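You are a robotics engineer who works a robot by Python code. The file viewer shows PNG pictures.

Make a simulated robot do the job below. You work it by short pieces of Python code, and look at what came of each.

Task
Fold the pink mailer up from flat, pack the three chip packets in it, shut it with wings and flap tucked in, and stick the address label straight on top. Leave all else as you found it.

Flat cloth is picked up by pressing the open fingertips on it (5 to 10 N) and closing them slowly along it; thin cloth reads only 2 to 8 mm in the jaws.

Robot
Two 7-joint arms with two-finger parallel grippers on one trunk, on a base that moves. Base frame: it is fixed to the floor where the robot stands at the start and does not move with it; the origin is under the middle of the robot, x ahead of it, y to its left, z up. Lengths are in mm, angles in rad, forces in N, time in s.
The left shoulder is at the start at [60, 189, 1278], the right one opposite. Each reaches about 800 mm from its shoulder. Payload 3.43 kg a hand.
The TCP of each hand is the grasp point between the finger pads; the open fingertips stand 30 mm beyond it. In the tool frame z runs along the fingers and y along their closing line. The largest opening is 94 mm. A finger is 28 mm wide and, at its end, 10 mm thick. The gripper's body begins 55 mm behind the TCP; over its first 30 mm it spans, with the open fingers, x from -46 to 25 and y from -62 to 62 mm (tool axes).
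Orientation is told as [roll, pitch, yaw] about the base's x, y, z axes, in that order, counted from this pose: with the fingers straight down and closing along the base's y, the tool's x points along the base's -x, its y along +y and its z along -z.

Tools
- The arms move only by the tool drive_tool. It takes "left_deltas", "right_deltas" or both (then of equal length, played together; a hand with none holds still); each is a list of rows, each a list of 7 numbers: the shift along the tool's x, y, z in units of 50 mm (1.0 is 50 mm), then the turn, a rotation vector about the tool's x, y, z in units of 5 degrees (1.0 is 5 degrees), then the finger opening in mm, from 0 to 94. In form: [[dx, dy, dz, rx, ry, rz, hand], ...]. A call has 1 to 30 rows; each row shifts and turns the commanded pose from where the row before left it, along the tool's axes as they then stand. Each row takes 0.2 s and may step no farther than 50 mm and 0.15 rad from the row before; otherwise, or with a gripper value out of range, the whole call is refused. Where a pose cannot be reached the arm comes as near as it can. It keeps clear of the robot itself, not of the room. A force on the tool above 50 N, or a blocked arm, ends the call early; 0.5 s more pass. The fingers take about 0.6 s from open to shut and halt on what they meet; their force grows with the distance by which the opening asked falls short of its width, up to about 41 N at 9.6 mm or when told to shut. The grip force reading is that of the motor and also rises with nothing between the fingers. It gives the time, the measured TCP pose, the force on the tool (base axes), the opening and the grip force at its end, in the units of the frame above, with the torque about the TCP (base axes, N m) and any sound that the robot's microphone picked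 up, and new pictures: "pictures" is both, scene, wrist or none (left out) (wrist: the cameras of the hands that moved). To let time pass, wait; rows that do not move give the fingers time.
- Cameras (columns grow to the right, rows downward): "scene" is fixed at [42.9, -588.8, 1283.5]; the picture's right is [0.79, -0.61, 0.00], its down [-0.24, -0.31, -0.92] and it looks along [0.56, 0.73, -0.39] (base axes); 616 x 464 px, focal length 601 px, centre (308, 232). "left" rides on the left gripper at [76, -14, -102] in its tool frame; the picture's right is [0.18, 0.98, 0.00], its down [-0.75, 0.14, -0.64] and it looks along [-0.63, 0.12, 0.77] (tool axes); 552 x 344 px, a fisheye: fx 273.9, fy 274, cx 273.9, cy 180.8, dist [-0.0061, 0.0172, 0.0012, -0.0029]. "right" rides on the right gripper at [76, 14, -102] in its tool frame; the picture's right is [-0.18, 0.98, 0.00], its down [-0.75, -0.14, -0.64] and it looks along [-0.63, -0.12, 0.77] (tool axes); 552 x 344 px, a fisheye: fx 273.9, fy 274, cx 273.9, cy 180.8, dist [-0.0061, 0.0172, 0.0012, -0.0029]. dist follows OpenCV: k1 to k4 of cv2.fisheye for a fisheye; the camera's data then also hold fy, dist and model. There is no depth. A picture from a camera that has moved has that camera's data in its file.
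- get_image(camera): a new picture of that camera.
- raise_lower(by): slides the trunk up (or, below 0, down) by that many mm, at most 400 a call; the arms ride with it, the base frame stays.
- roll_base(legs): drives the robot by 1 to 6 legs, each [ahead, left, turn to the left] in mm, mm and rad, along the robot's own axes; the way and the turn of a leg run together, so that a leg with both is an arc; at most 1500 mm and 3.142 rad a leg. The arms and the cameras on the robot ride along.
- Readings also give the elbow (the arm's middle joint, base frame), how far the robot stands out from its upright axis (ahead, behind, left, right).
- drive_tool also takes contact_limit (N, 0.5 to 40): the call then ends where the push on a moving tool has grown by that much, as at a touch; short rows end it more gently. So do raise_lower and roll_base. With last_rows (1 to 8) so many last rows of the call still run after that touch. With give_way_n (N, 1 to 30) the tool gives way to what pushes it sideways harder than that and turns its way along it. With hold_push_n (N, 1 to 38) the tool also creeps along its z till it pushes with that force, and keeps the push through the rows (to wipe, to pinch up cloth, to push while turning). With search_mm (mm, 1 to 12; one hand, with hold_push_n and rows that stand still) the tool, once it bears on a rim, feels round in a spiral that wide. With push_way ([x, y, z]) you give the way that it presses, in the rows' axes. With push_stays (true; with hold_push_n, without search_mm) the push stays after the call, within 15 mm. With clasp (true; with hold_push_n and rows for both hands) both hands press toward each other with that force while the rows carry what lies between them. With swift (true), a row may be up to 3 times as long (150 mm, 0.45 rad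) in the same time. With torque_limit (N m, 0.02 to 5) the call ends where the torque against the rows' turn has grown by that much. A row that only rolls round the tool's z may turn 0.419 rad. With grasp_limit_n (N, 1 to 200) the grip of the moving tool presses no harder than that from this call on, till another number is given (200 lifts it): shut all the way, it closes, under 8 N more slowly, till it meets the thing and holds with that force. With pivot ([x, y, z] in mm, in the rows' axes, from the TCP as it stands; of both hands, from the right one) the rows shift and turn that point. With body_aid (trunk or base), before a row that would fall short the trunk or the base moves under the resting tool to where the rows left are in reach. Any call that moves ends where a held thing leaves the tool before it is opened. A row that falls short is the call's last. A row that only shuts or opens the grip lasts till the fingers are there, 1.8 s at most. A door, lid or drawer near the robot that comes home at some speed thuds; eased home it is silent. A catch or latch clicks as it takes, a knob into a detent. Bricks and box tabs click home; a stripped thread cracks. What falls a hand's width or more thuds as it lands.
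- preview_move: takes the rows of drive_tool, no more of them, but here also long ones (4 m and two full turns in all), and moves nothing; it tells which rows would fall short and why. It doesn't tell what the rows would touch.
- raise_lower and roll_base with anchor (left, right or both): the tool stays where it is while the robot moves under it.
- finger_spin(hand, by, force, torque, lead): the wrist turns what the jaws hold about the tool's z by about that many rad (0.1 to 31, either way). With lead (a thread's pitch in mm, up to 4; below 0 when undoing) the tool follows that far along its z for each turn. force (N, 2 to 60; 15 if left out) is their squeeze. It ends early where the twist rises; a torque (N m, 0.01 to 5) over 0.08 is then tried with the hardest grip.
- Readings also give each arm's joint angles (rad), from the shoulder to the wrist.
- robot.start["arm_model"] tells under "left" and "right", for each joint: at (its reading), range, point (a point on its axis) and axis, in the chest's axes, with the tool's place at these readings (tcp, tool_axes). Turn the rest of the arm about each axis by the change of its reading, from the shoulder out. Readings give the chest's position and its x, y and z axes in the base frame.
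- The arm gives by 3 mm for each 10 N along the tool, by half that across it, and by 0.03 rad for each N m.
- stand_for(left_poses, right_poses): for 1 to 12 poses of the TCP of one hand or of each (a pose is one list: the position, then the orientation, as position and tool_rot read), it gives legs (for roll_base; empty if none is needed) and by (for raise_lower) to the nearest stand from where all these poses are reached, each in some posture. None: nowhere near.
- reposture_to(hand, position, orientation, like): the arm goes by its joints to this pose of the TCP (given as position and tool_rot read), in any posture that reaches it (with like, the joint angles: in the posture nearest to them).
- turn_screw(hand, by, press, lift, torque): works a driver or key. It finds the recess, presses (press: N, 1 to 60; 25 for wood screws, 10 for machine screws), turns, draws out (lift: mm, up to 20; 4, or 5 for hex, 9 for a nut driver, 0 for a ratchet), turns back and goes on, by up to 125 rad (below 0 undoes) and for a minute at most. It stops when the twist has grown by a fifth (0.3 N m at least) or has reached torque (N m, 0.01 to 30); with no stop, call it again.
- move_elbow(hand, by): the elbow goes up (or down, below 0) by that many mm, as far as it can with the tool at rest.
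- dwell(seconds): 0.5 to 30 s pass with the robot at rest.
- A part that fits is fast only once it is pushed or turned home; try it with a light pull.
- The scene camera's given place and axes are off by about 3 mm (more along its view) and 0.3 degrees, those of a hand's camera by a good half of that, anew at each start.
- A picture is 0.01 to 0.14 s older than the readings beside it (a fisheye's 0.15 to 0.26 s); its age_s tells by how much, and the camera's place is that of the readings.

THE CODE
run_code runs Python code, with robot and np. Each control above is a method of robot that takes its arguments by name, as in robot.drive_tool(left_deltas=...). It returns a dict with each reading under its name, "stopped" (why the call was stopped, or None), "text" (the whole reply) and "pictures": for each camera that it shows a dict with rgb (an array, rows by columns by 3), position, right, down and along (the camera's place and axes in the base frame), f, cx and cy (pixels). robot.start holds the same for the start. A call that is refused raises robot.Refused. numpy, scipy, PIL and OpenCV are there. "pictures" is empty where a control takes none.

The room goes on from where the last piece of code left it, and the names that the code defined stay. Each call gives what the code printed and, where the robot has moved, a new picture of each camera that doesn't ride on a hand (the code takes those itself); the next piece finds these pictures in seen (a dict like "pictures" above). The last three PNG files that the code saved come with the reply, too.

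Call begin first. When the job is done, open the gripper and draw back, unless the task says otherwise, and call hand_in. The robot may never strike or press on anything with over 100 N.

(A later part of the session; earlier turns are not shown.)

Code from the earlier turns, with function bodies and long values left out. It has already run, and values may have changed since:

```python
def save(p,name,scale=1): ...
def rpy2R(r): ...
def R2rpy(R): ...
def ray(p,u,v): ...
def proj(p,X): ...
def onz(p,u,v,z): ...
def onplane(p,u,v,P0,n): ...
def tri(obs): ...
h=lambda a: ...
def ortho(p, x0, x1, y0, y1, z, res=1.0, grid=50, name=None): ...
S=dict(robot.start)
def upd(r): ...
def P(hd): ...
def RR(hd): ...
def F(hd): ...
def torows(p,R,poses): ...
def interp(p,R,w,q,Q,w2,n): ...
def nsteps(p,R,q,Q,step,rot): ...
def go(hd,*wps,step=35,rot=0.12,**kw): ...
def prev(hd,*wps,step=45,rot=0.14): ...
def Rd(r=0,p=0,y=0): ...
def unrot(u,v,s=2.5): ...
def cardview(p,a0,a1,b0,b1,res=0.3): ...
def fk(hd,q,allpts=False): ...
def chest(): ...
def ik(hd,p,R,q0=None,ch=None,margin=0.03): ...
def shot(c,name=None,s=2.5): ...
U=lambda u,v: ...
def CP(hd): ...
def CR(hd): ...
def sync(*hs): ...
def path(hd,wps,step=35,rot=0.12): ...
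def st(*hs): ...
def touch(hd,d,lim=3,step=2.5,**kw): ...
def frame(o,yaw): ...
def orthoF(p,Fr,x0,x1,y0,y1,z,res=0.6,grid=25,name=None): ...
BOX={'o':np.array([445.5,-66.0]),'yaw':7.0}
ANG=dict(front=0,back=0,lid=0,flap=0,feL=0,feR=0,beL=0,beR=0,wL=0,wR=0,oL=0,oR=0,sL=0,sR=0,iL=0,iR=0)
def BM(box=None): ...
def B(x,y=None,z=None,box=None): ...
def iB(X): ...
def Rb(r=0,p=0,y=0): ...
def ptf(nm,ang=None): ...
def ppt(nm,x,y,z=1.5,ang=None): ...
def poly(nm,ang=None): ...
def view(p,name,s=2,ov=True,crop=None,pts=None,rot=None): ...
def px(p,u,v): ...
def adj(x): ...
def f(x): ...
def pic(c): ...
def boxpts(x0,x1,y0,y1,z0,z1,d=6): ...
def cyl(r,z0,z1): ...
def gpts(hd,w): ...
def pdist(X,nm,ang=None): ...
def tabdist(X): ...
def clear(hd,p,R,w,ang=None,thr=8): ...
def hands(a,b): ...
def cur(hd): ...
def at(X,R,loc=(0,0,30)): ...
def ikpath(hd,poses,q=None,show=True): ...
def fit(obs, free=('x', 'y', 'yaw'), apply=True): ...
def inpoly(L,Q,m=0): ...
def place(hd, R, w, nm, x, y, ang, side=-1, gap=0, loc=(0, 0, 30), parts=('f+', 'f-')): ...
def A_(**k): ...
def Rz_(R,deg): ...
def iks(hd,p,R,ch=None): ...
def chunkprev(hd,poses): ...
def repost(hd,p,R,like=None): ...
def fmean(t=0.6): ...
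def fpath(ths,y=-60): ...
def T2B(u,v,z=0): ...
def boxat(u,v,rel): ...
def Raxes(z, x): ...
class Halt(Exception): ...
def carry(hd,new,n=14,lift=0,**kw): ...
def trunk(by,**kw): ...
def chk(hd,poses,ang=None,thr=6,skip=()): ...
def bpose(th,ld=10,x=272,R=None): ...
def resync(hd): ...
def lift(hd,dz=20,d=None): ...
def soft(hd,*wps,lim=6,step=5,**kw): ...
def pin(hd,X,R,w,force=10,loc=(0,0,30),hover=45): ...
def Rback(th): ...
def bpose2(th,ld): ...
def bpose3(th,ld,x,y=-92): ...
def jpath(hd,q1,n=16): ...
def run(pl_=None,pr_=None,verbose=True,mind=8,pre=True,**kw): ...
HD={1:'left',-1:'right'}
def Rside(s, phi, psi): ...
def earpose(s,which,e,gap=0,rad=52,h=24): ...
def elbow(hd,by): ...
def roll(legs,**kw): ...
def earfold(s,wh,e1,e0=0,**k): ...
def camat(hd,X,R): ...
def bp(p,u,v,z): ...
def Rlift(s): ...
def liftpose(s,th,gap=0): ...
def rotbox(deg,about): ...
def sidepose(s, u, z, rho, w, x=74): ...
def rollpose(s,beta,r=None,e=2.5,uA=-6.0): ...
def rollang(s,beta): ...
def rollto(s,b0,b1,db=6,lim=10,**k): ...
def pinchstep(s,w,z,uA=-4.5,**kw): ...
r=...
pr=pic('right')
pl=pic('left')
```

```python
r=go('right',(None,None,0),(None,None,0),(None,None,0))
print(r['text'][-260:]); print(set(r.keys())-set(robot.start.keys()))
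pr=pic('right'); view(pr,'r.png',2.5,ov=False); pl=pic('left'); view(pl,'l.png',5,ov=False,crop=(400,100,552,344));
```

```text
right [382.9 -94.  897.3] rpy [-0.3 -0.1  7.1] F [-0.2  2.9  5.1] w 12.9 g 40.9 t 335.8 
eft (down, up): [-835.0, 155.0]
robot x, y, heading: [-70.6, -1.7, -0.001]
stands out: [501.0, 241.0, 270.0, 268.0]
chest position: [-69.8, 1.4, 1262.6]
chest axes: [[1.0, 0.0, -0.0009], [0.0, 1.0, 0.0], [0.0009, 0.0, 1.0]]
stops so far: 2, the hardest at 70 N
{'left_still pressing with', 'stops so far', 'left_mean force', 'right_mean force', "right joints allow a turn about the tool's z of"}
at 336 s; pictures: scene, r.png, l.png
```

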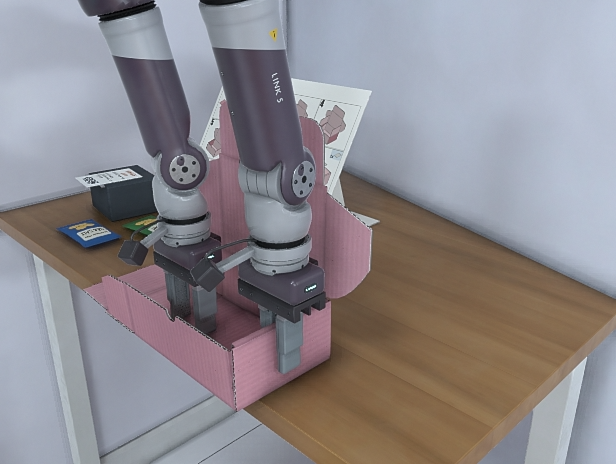

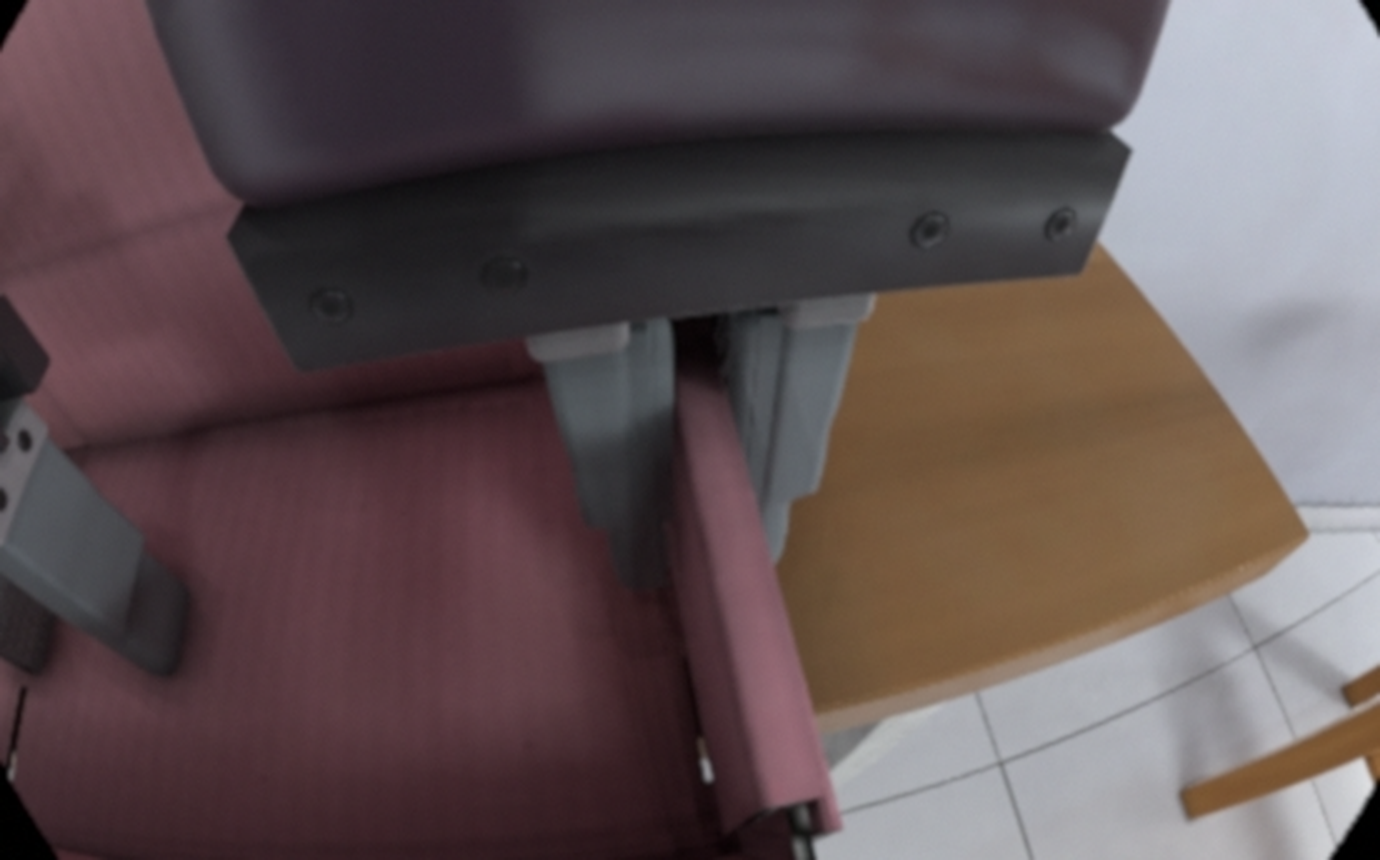

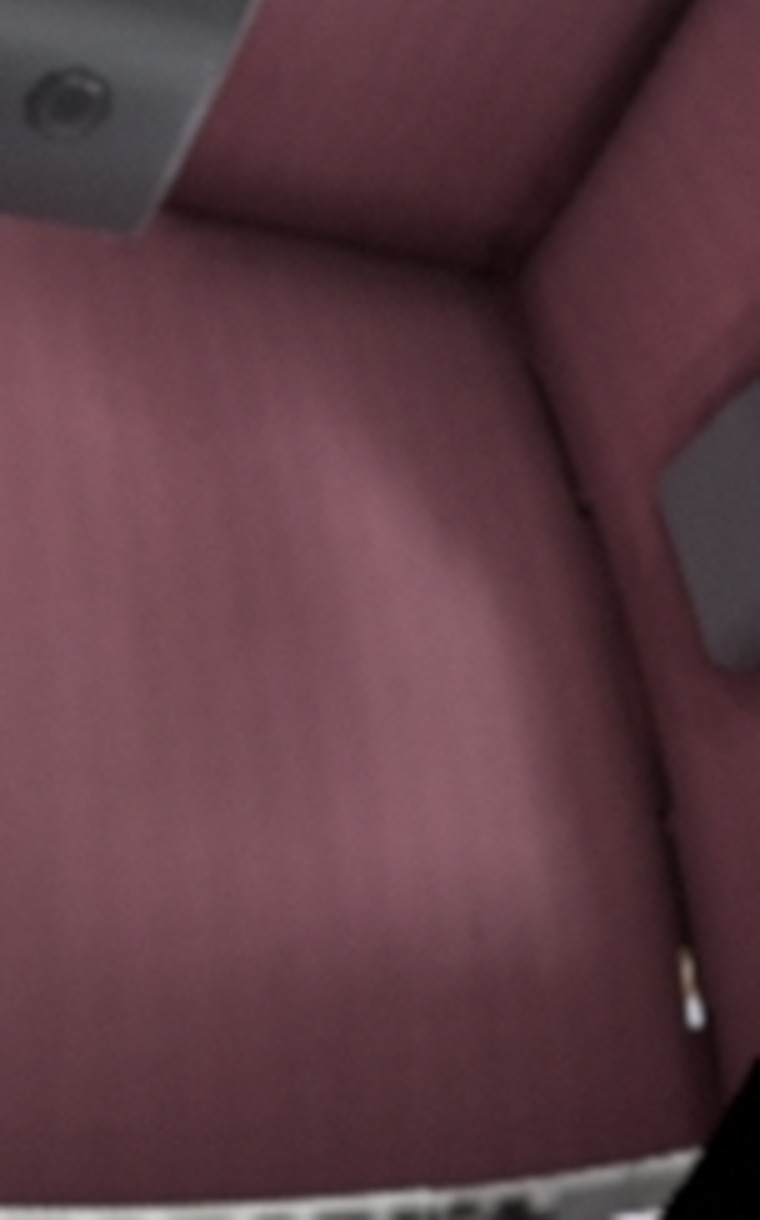

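```python
for w in(18,26,40):
    r=go('right',(at(B(74,-110,28),Rb()),Rb(),w),(None,None,w))
pr=pic('right'); view(pr,'r.png',2.5,ov=False); pl=pic('left'); view(pl,'l.png',5,ov=False,crop=(400,100,552,344));
```

```text
right [381.9 -91.7 896.3] rpy [-0.2 -0.1  7. ] F [-0.6 -2.6 -1.6] w 18.0 g 0.9 t 337.1 
right [383.5 -92.7 898.2] rpy [-0.5 -0.4  6.9] F [-0.2 -0.5  0.4] w 25.9 g 0.2 t 338.1 
right [382.2 -92.5 896.6] rpy [-0.2 -0.1  7.3] F [-0.6 -0.1 -0.4] w 40.1 g 0.0 t 338.6
at 339 s; pictures: scene, r.png, l.png
```

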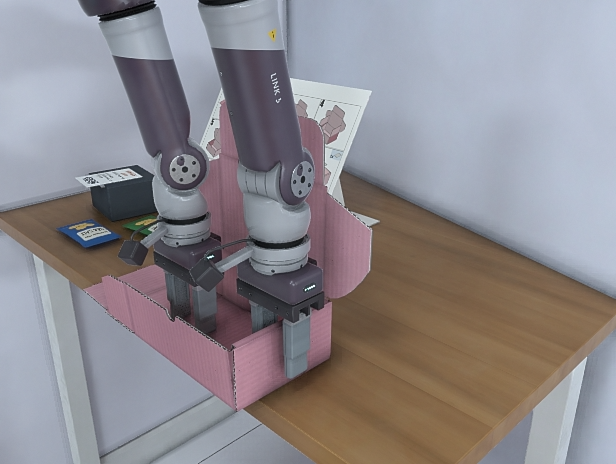

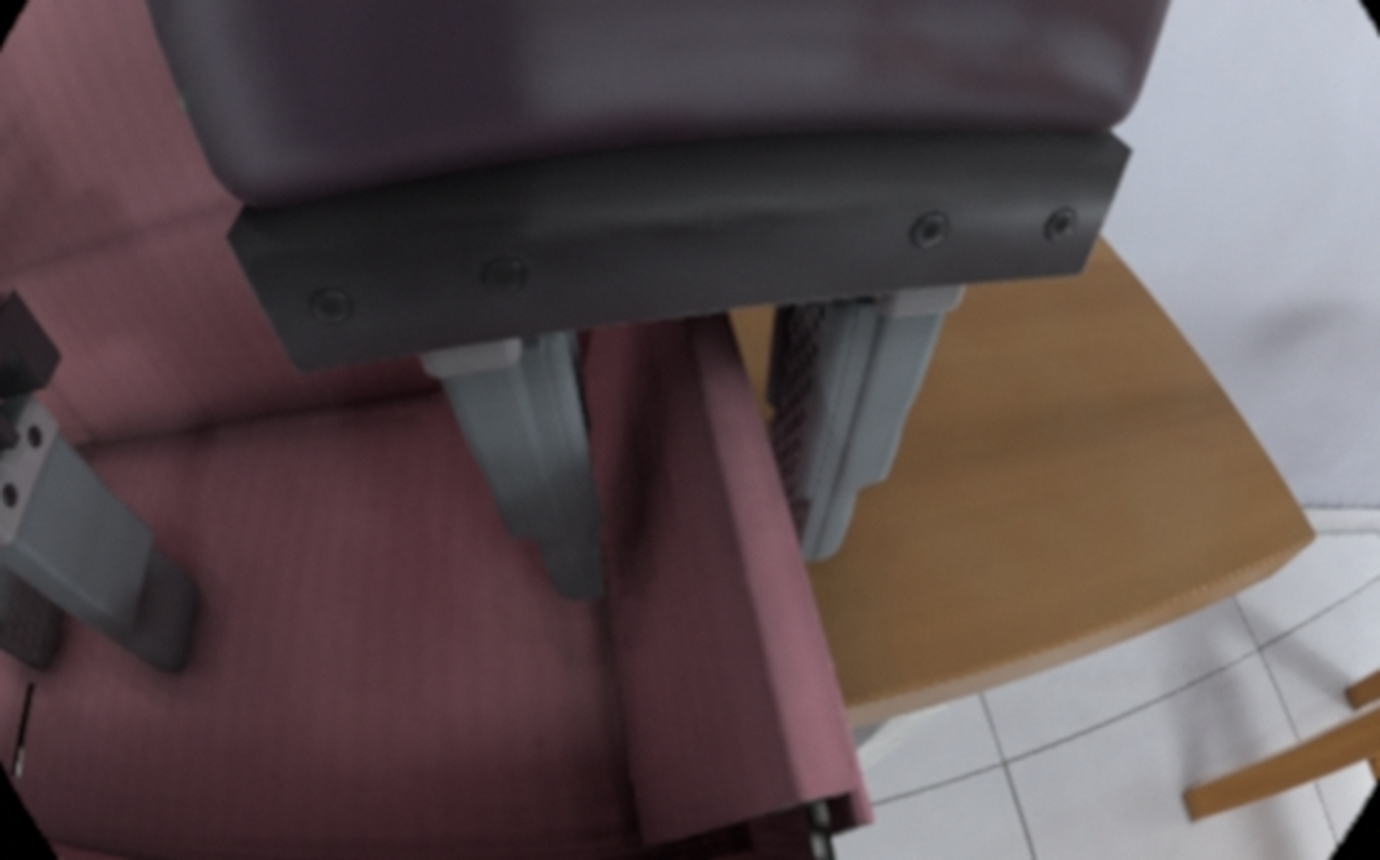

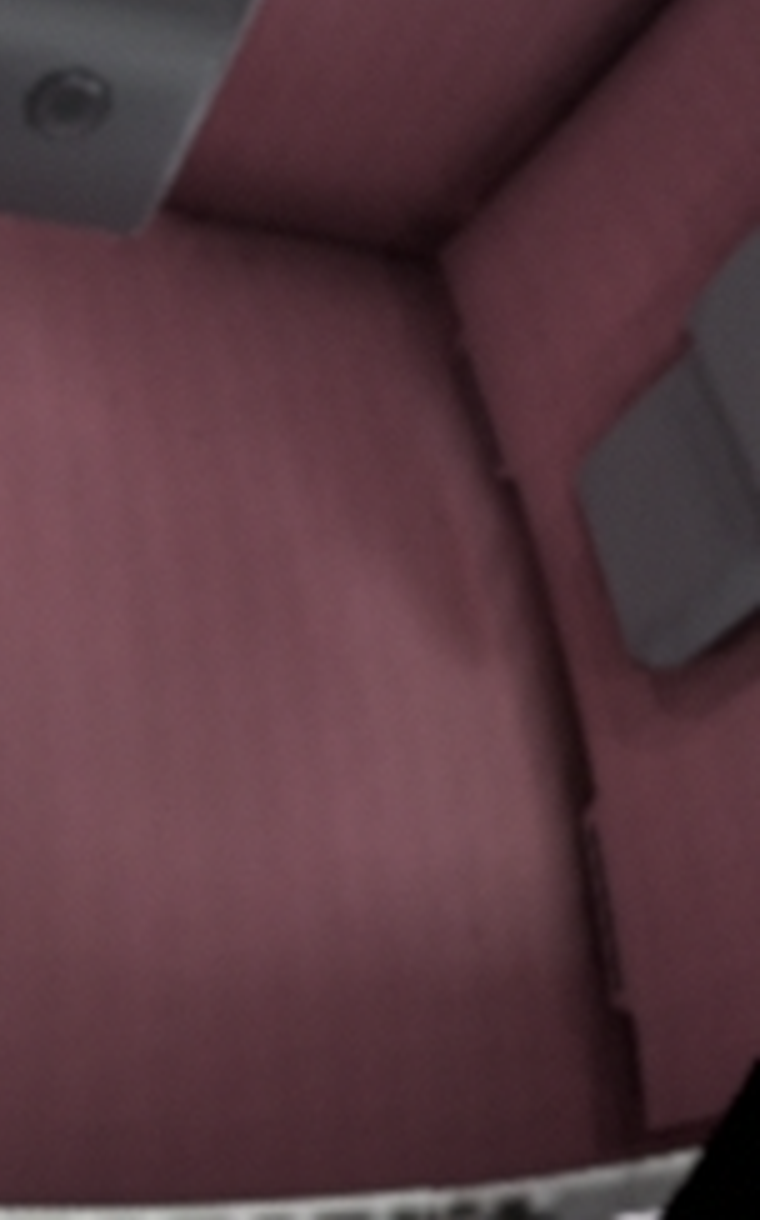

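```python
def pinch2(s,w,z,rho=-3,uA=-3.0,wc=None,**kw):
    # outer pad meets the wall's top (z=80) at uA
    uAtip=uA+(80-z)*np.tan(np.radians(rho)); p=sidepose(s,uAtip+w,z,rho,w); p=(p[0],p[1],w if wc is None else wc); hd=HD[s]
    r=run([p,p] if s>0 else None,[p,p] if s<0 else None,verbose=False,**kw)
    print(w,z,'->',S[hd+'_width'],'g',S[hd+'_grip_force'],'F',BM().T@F(hd),'yz',iB(P(hd))[1:].round(1),set(r.keys())-KNOWN or '')
    return r
KNOWN=set(robot.start.keys())|{'left_still pressing with','right_still pressing with','stops so far','left_mean force','right_mean force',"right joints allow a turn about the tool's z of","left joints allow a turn about the tool's z of"}
for w,wc,z in[(38,38,28),(33,33,28),(28,28,28),(24,22,29),(20,17,30),(17,13,30),(15.5,9.5,30)]:
    pinch2(-1,w,z,wc=wc)
    if np.linalg.norm(F('right'))>14: break
pr=pic('right'); view(pr,'r.png',2.5,ov=False); pl=pic('left'); view(pl,'l.png',5,ov=False,crop=(400,100,552,344));
```

```text
38 28 -> 38.6 g 3.0 F [-0.6 -5.6  1.3] yz [-99.9  59.6] 
33 28 -> 32.8 g 0.0 F [ 0.4 -1.9 -0.7] yz [-100.4   57.7] 
28 28 -> 27.9 g 0.3 F [-0.2  0.2 -0.4] yz [-104.1   58.5] 
24 29 -> 21.8 g 0.7 F [ 0.8 -1.  -1. ] yz [-105.9   60.6] 
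20 30 -> 17.8 g 2.7 F [ 0.7  3.1 -0.4] yz [-106.1   59.4] 
17 30 -> 14.6 g 7.7 F [1.3 1.7 0.3] yz [-108.7   60.4] 
15.5 30 -> 13.8 g 18.9 F [2.  5.2 1. ] yz [-108.5   60.5]
at 343 s; pictures: scene, r.png, l.png
```

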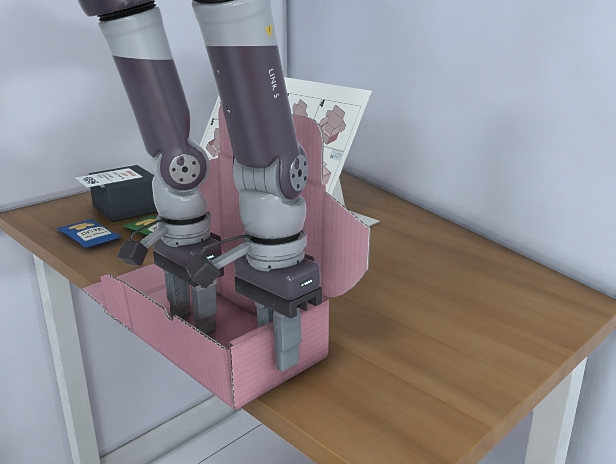

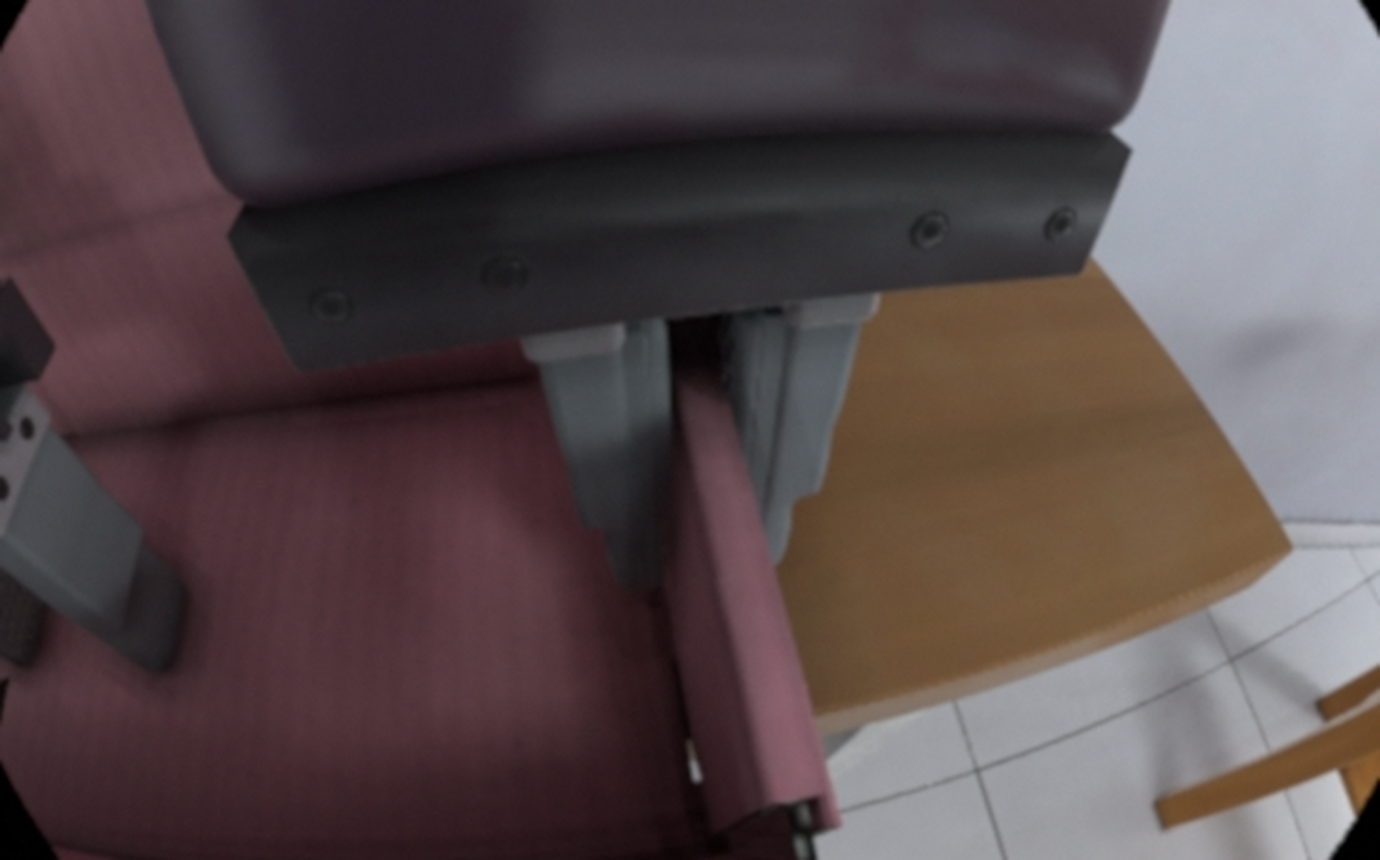

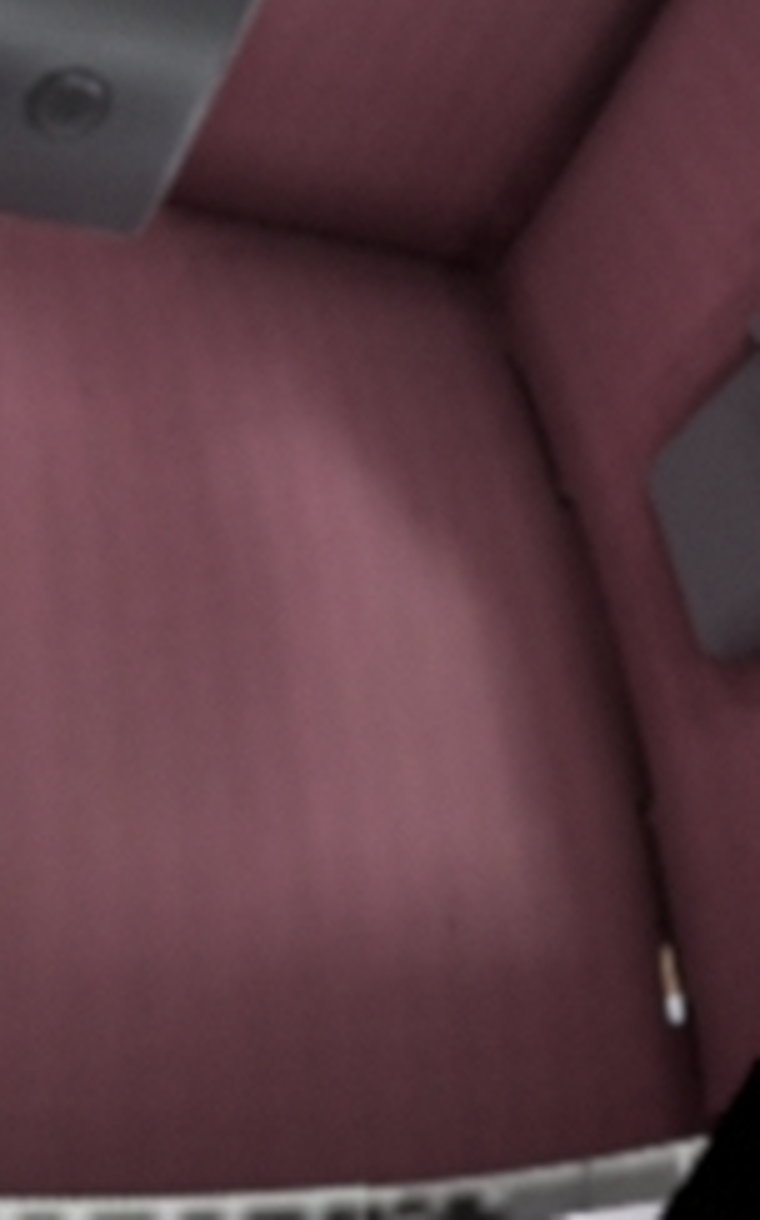

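```python
for i in range(6):
    r=go('right',(CP('right')+[0,0,-2.5],None),(None,None),verbose=False)
    print(BM().T@F('right'),S['right_width'],S['right_grip_force'],iB(P('right')),set(r.keys())-KNOWN or '')
    if F('right')[2]>30: break
pr=pic('right'); view(pr,'r.png',2.5,ov=False); pl=pic('left'); view(pl,'l.png',5,ov=False,crop=(400,100,552,344));
```

```text
[0.2 6.  6.2] 13.8 18.3 [  73.7 -108.4   60.5] 
[-1.4  4.2 15.7] 13.8 18.6 [  73.7 -108.4   60.4] 
[-0.3  2.8 17.9] 13.9 19.1 [  73.7 -108.3   59.9] 
  >> heard: click, click
[-1.2  4.2 23.9] 14.1 19.5 [  73.9 -107.4   58.3] {'heard'}
[-2.9  2.1 26.6] 14.2 20.5 [  73.6 -107.1   58.5] 
[-2.4 -0.4 26.8] 14.2 20.8 [  74.  -107.6   56.1]
at 346 s; pictures: scene, r.png, l.png
```

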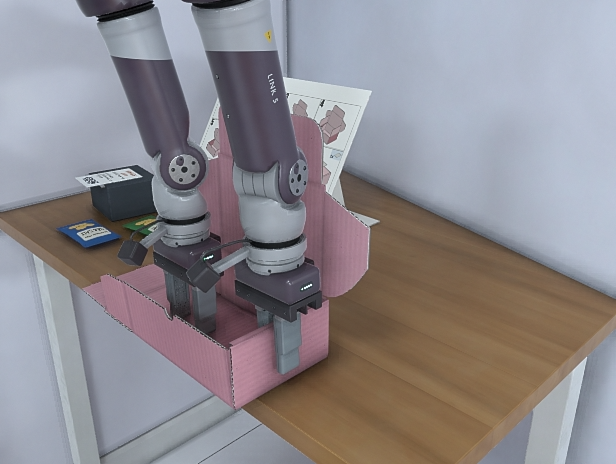

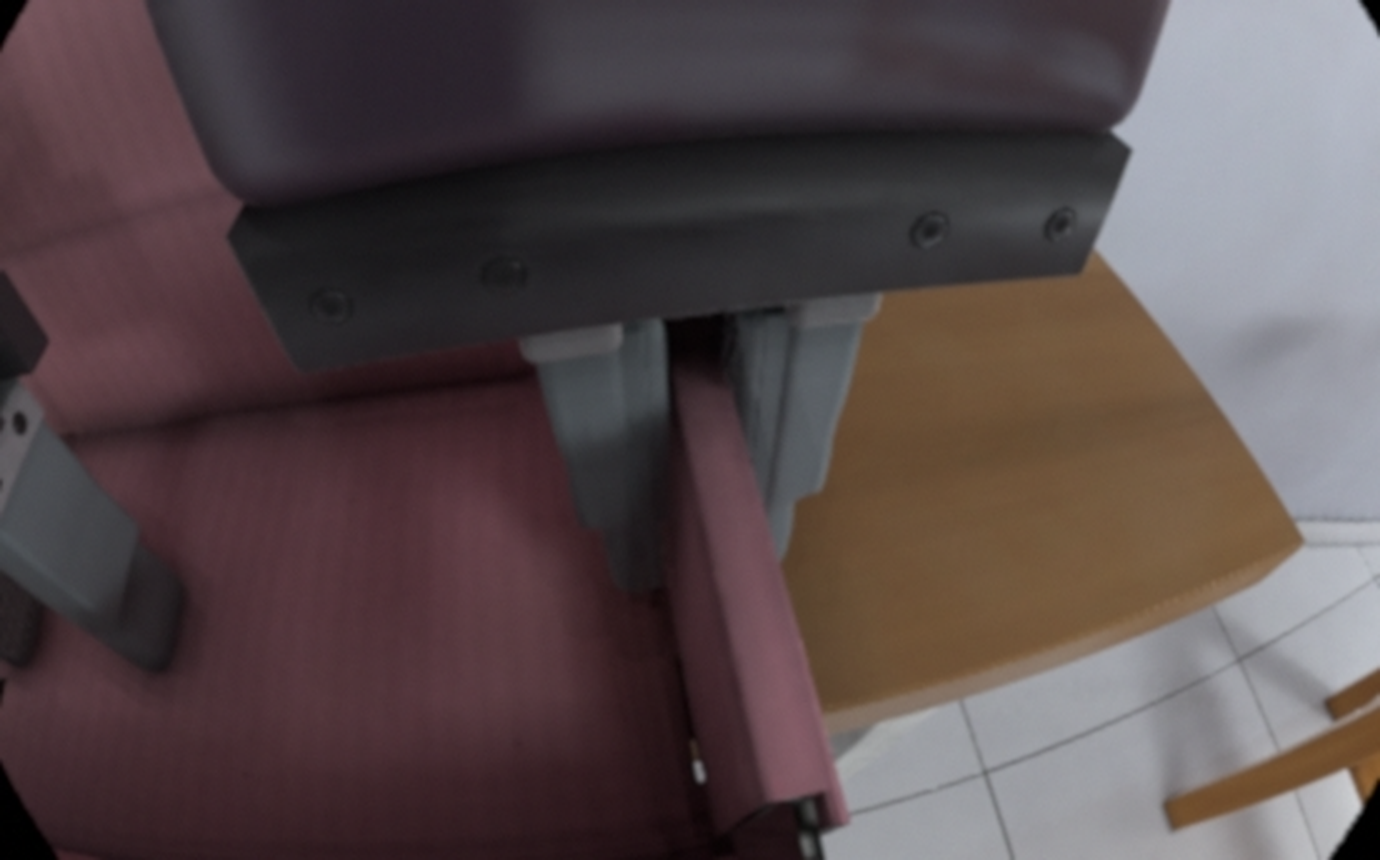

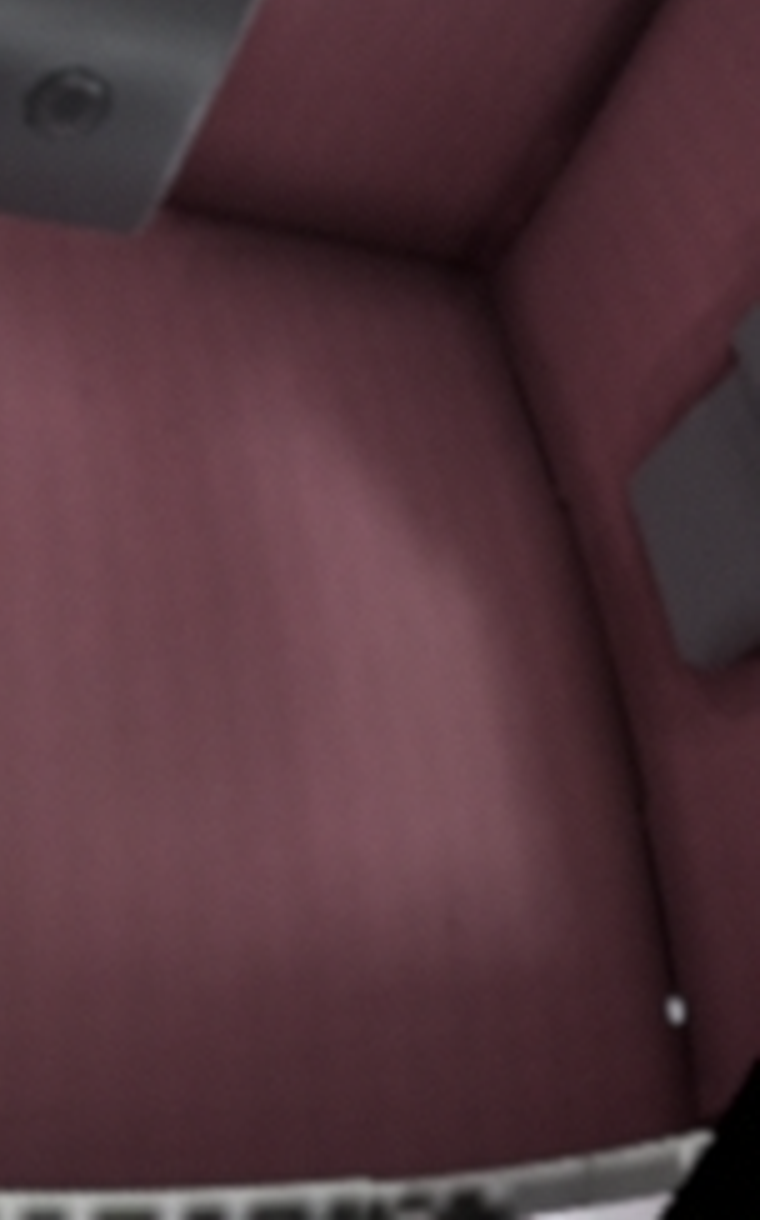

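```python
go('right',(CP('right')+[0,0,5],None),(None,None))
go('right',(None,None,22),(None,None,30),(None,None,40)); sync('right')
pr=pic('right'); view(pr,'r.png',2.5,ov=False); pl=pic('left'); view(pl,'l.png',5,ov=False,crop=(400,100,552,344));
```

```text
right [383.  -91.  894.4] rpy [-2.2 -0.6  6.9] F [-0.5  3.8 14.7] w 14.0 g 19.6 t 346.9 
right [382.6 -90.8 895. ] rpy [-1.6 -0.4  6.8] F [-0.7 -0.3  0.1] w 40.5 g 0.0 t 349.2
at 349 s; pictures: scene, r.png, l.png
```

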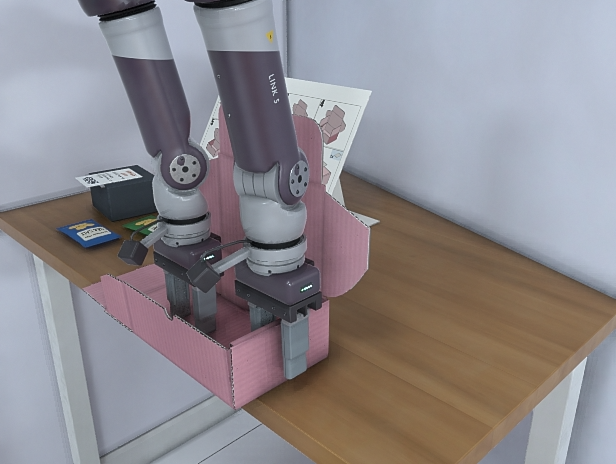

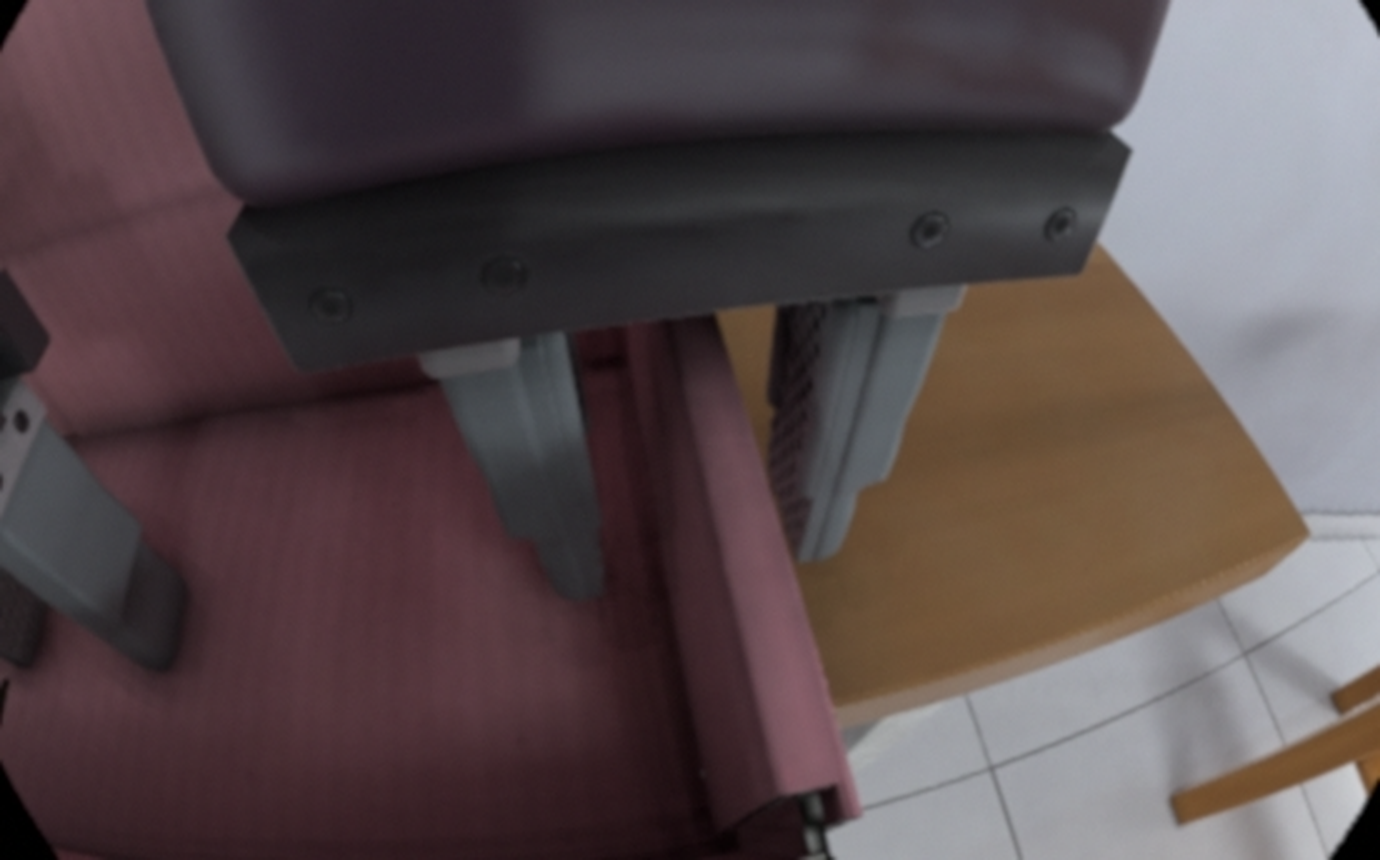

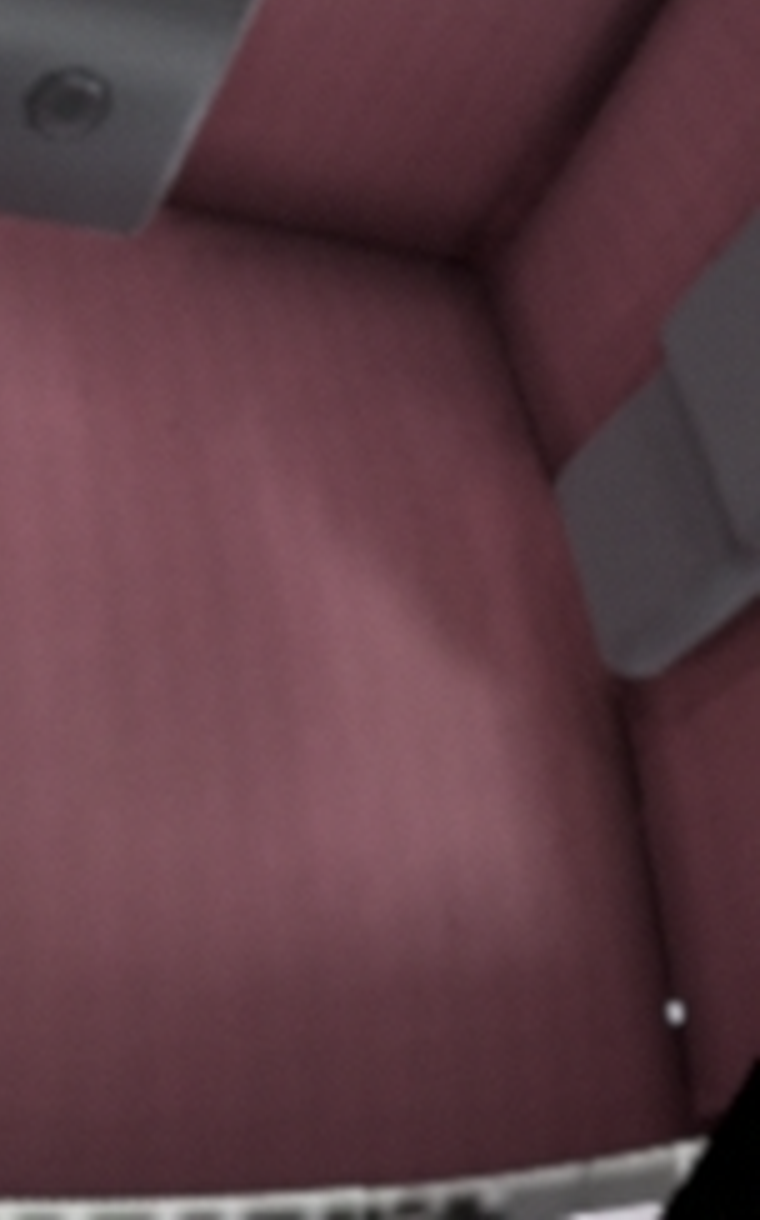

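```python
ANG.update(oR=89,sR=91,iR=90,feR=90,beR=90); BOX['o']=B(0,2.5,0)[:2]
lift('left',15); go('left',(at(B(60,75,120),Rb()),Rb(),50),(at(B(40,230,200),Rb()),Rb(),0),step=25)
go('right',(CP('right')+[0,0,85],Rb()),step=20); sync('right')
go('right',(at(B(70,-40,110),Rb()),Rb(),80),step=25)
ps=pic('scene'); view(ps,'s.png',2,ov=True); pr=pic('right'); view(pr,'r.png',2); pl=pic('left'); view(pl,'l.png',2);
```

```text
left [ 308.3  242.8 1071.5] rpy [0.1 0.2 6.8] F [-0.1  0.1  0. ] w 11.0 g 0.0 t 354.5 
right [382.1 -91.8 979.5] rpy [ 0.2 -0.2  6.8] F [-0.1  0.4  0.9] w 40.5 g 0.1 t 356.6 
right [370.  -21.3 979.4] rpy [-0.1  0.1  7.2] F [0.5 0.7 0.5] w 80.5 g 0.0 t 357.7
at 358 s; pictures: scene, s.png, r.png, l.png
```

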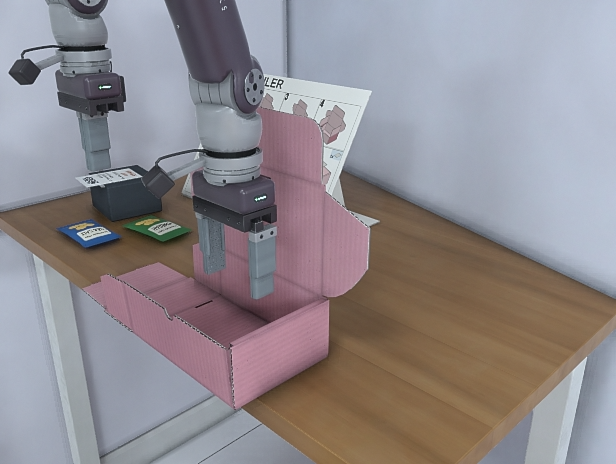

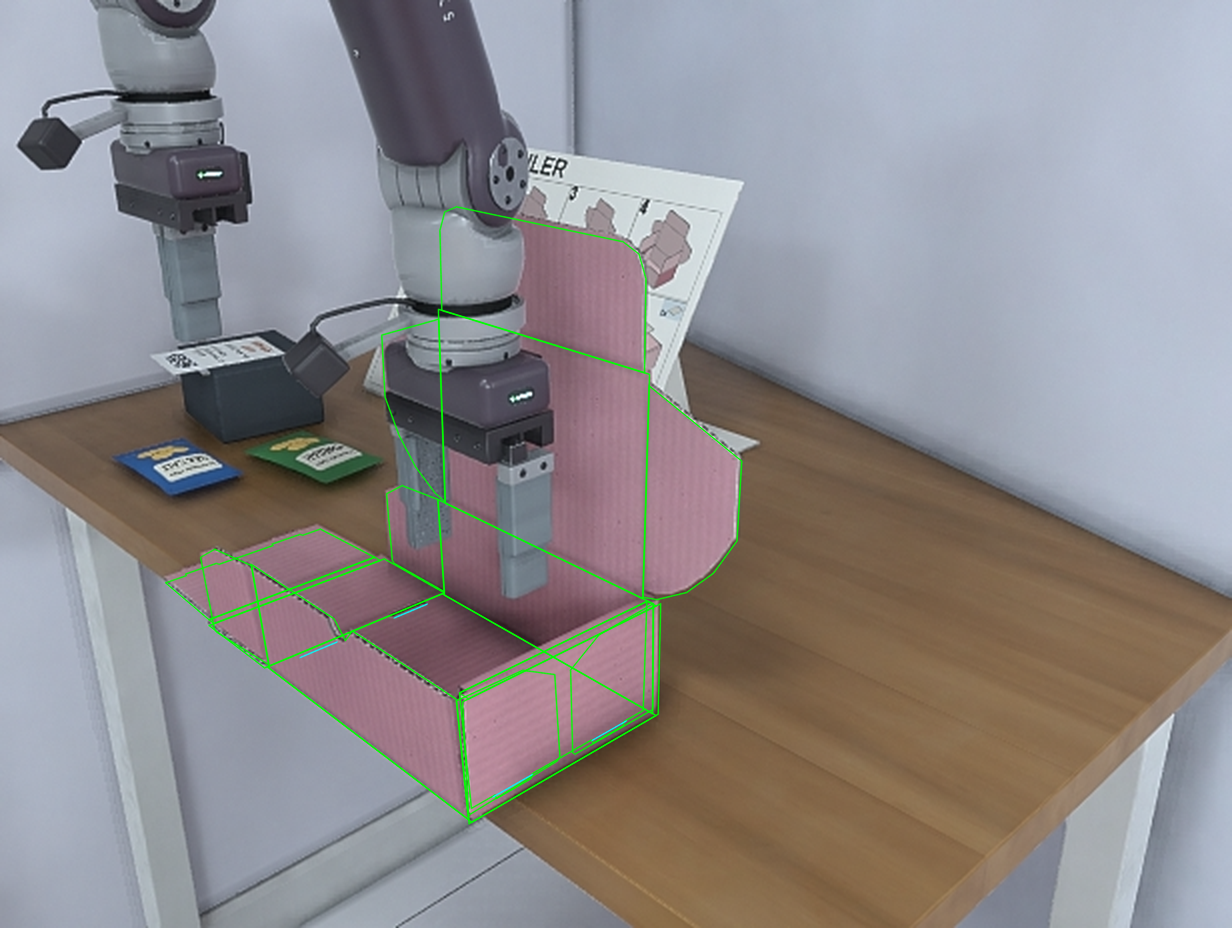

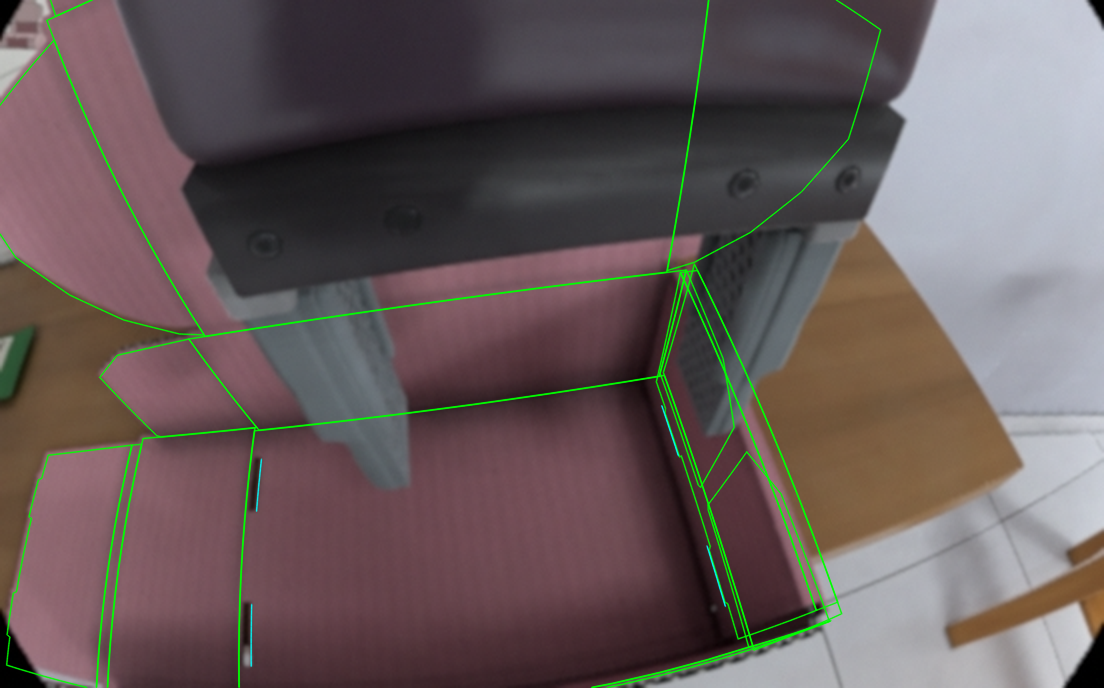

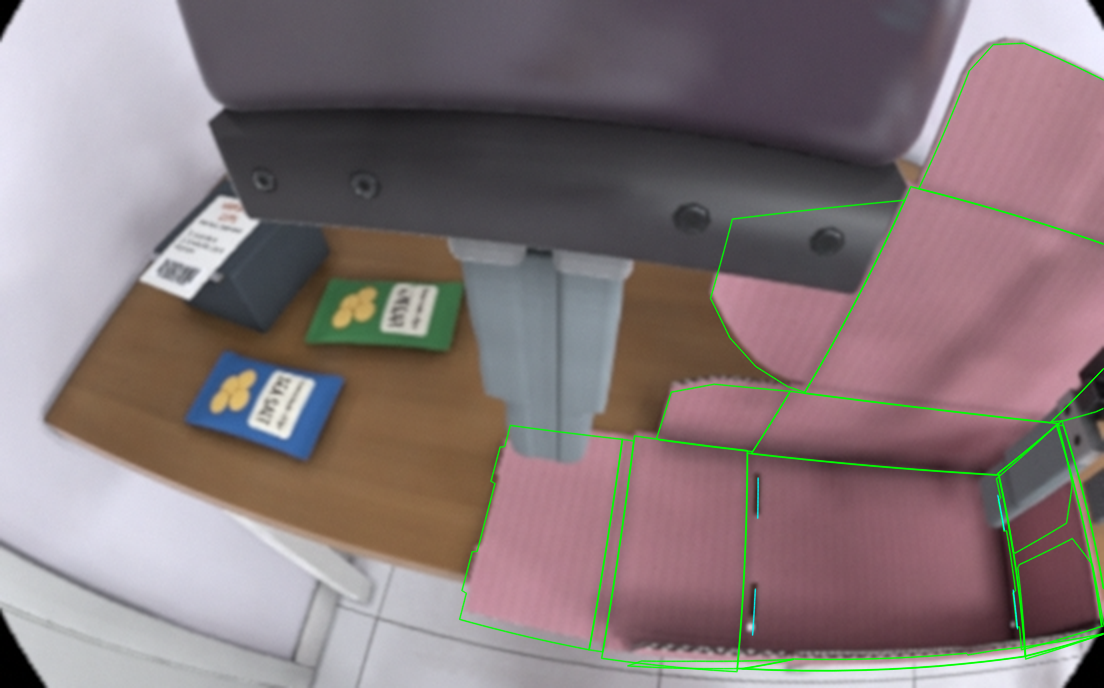

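```python
BOX['o']=B(1,1.5,0)[:2]; ANG.update(feL=-2,front=89)
go('right',(at(B(70,-40,90),Rb()),Rb(),78),verbose=False)
pin('right',B(70,-40,3),Rb(),78,16,hover=25)
p0=earpose(1,'b',0,gap=10)
pa_=p0[0]+BM()@[-30,80,130]
q,e_=ik('left',pa_,p0[1],[0.3,1.0,0.3,1.2,-2.3,-1.3,2.3]); print(S['left_joint angles'],np.round(q,2).tolist(),e_)
jp=jpath('left',q); b=chk('left',jp,thr=25); print(np.array([p[0] for p in jp[::3]]),min(hands(p,cur('right')) for p in jp))
```

```text
right [369.8 -20.2 872.8] rpy [0.1 0.1 6.8] F [-2.8 -2.1 15.4] w 77.4 g 0.0 t 362.4 
[0.164, 0.234, 0.586, 1.883, -0.005, 0.442, -0.04] [0.57, 1.02, 0.34, 1.19, -2.32, -1.21, 2.13] 0.0001689874759422699
left rows 16 near: []
[[ 306.8  242.3 1072.8]
 [ 408.5  305.3 1067.7]
 [ 488.4  321.7 1072.2]
 [ 518.9  305.  1066.7]
 [ 488.7  285.3 1043.8]
 [ 407.4  292.3 1013.3]] 162
at 362 s; pictures: scene
```

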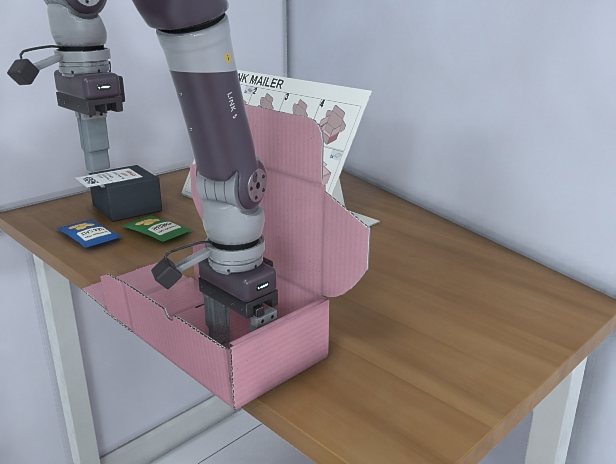

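```python
repost('left',pa_,p0[1],q)
wp=[(p0[0]+BM()@[0,70,80],p0[1]),(p0[0]+BM()@[0,45,28],p0[1])]
pp=path('left',wp,25); b=chk('left',pp,thr=10); assert not b; run(pp); sync('left')
soft('left',p0,step=8)
print(S['left_joint angles'])
ps=pic('scene'); view(ps,'s.png',2,ov=True); pl=pic('left'); view(pl,'l.png',2);
```

```text
left [ 408.2  291.7 1013.1] rpy [-50.3  -0.1   6.9] F [-0.2  0.9 -0.2] w 0.1 g 7.1 t 365.8 
[0.578, 1.056, 0.188, 1.328, -2.309, -1.206, 2.112]
left rows 6 near: []
left [439.9 260.6 911.2] rpy [-50.4  -0.1   6.9] F [0.  0.9 0.4] w 0.1 g 7.1 t 367.4 
left [447.7 216.9 882.7] rpy [-49.6  -0.1   6.9] F [-0.2 -0.4  0.1] w 0.1 g 7.3 t 370.0 
[0.394, 1.44, 0.176, 1.025, -2.161, -1.082, 2.119]
at 370 s; pictures: scene, s.png, l.png
```

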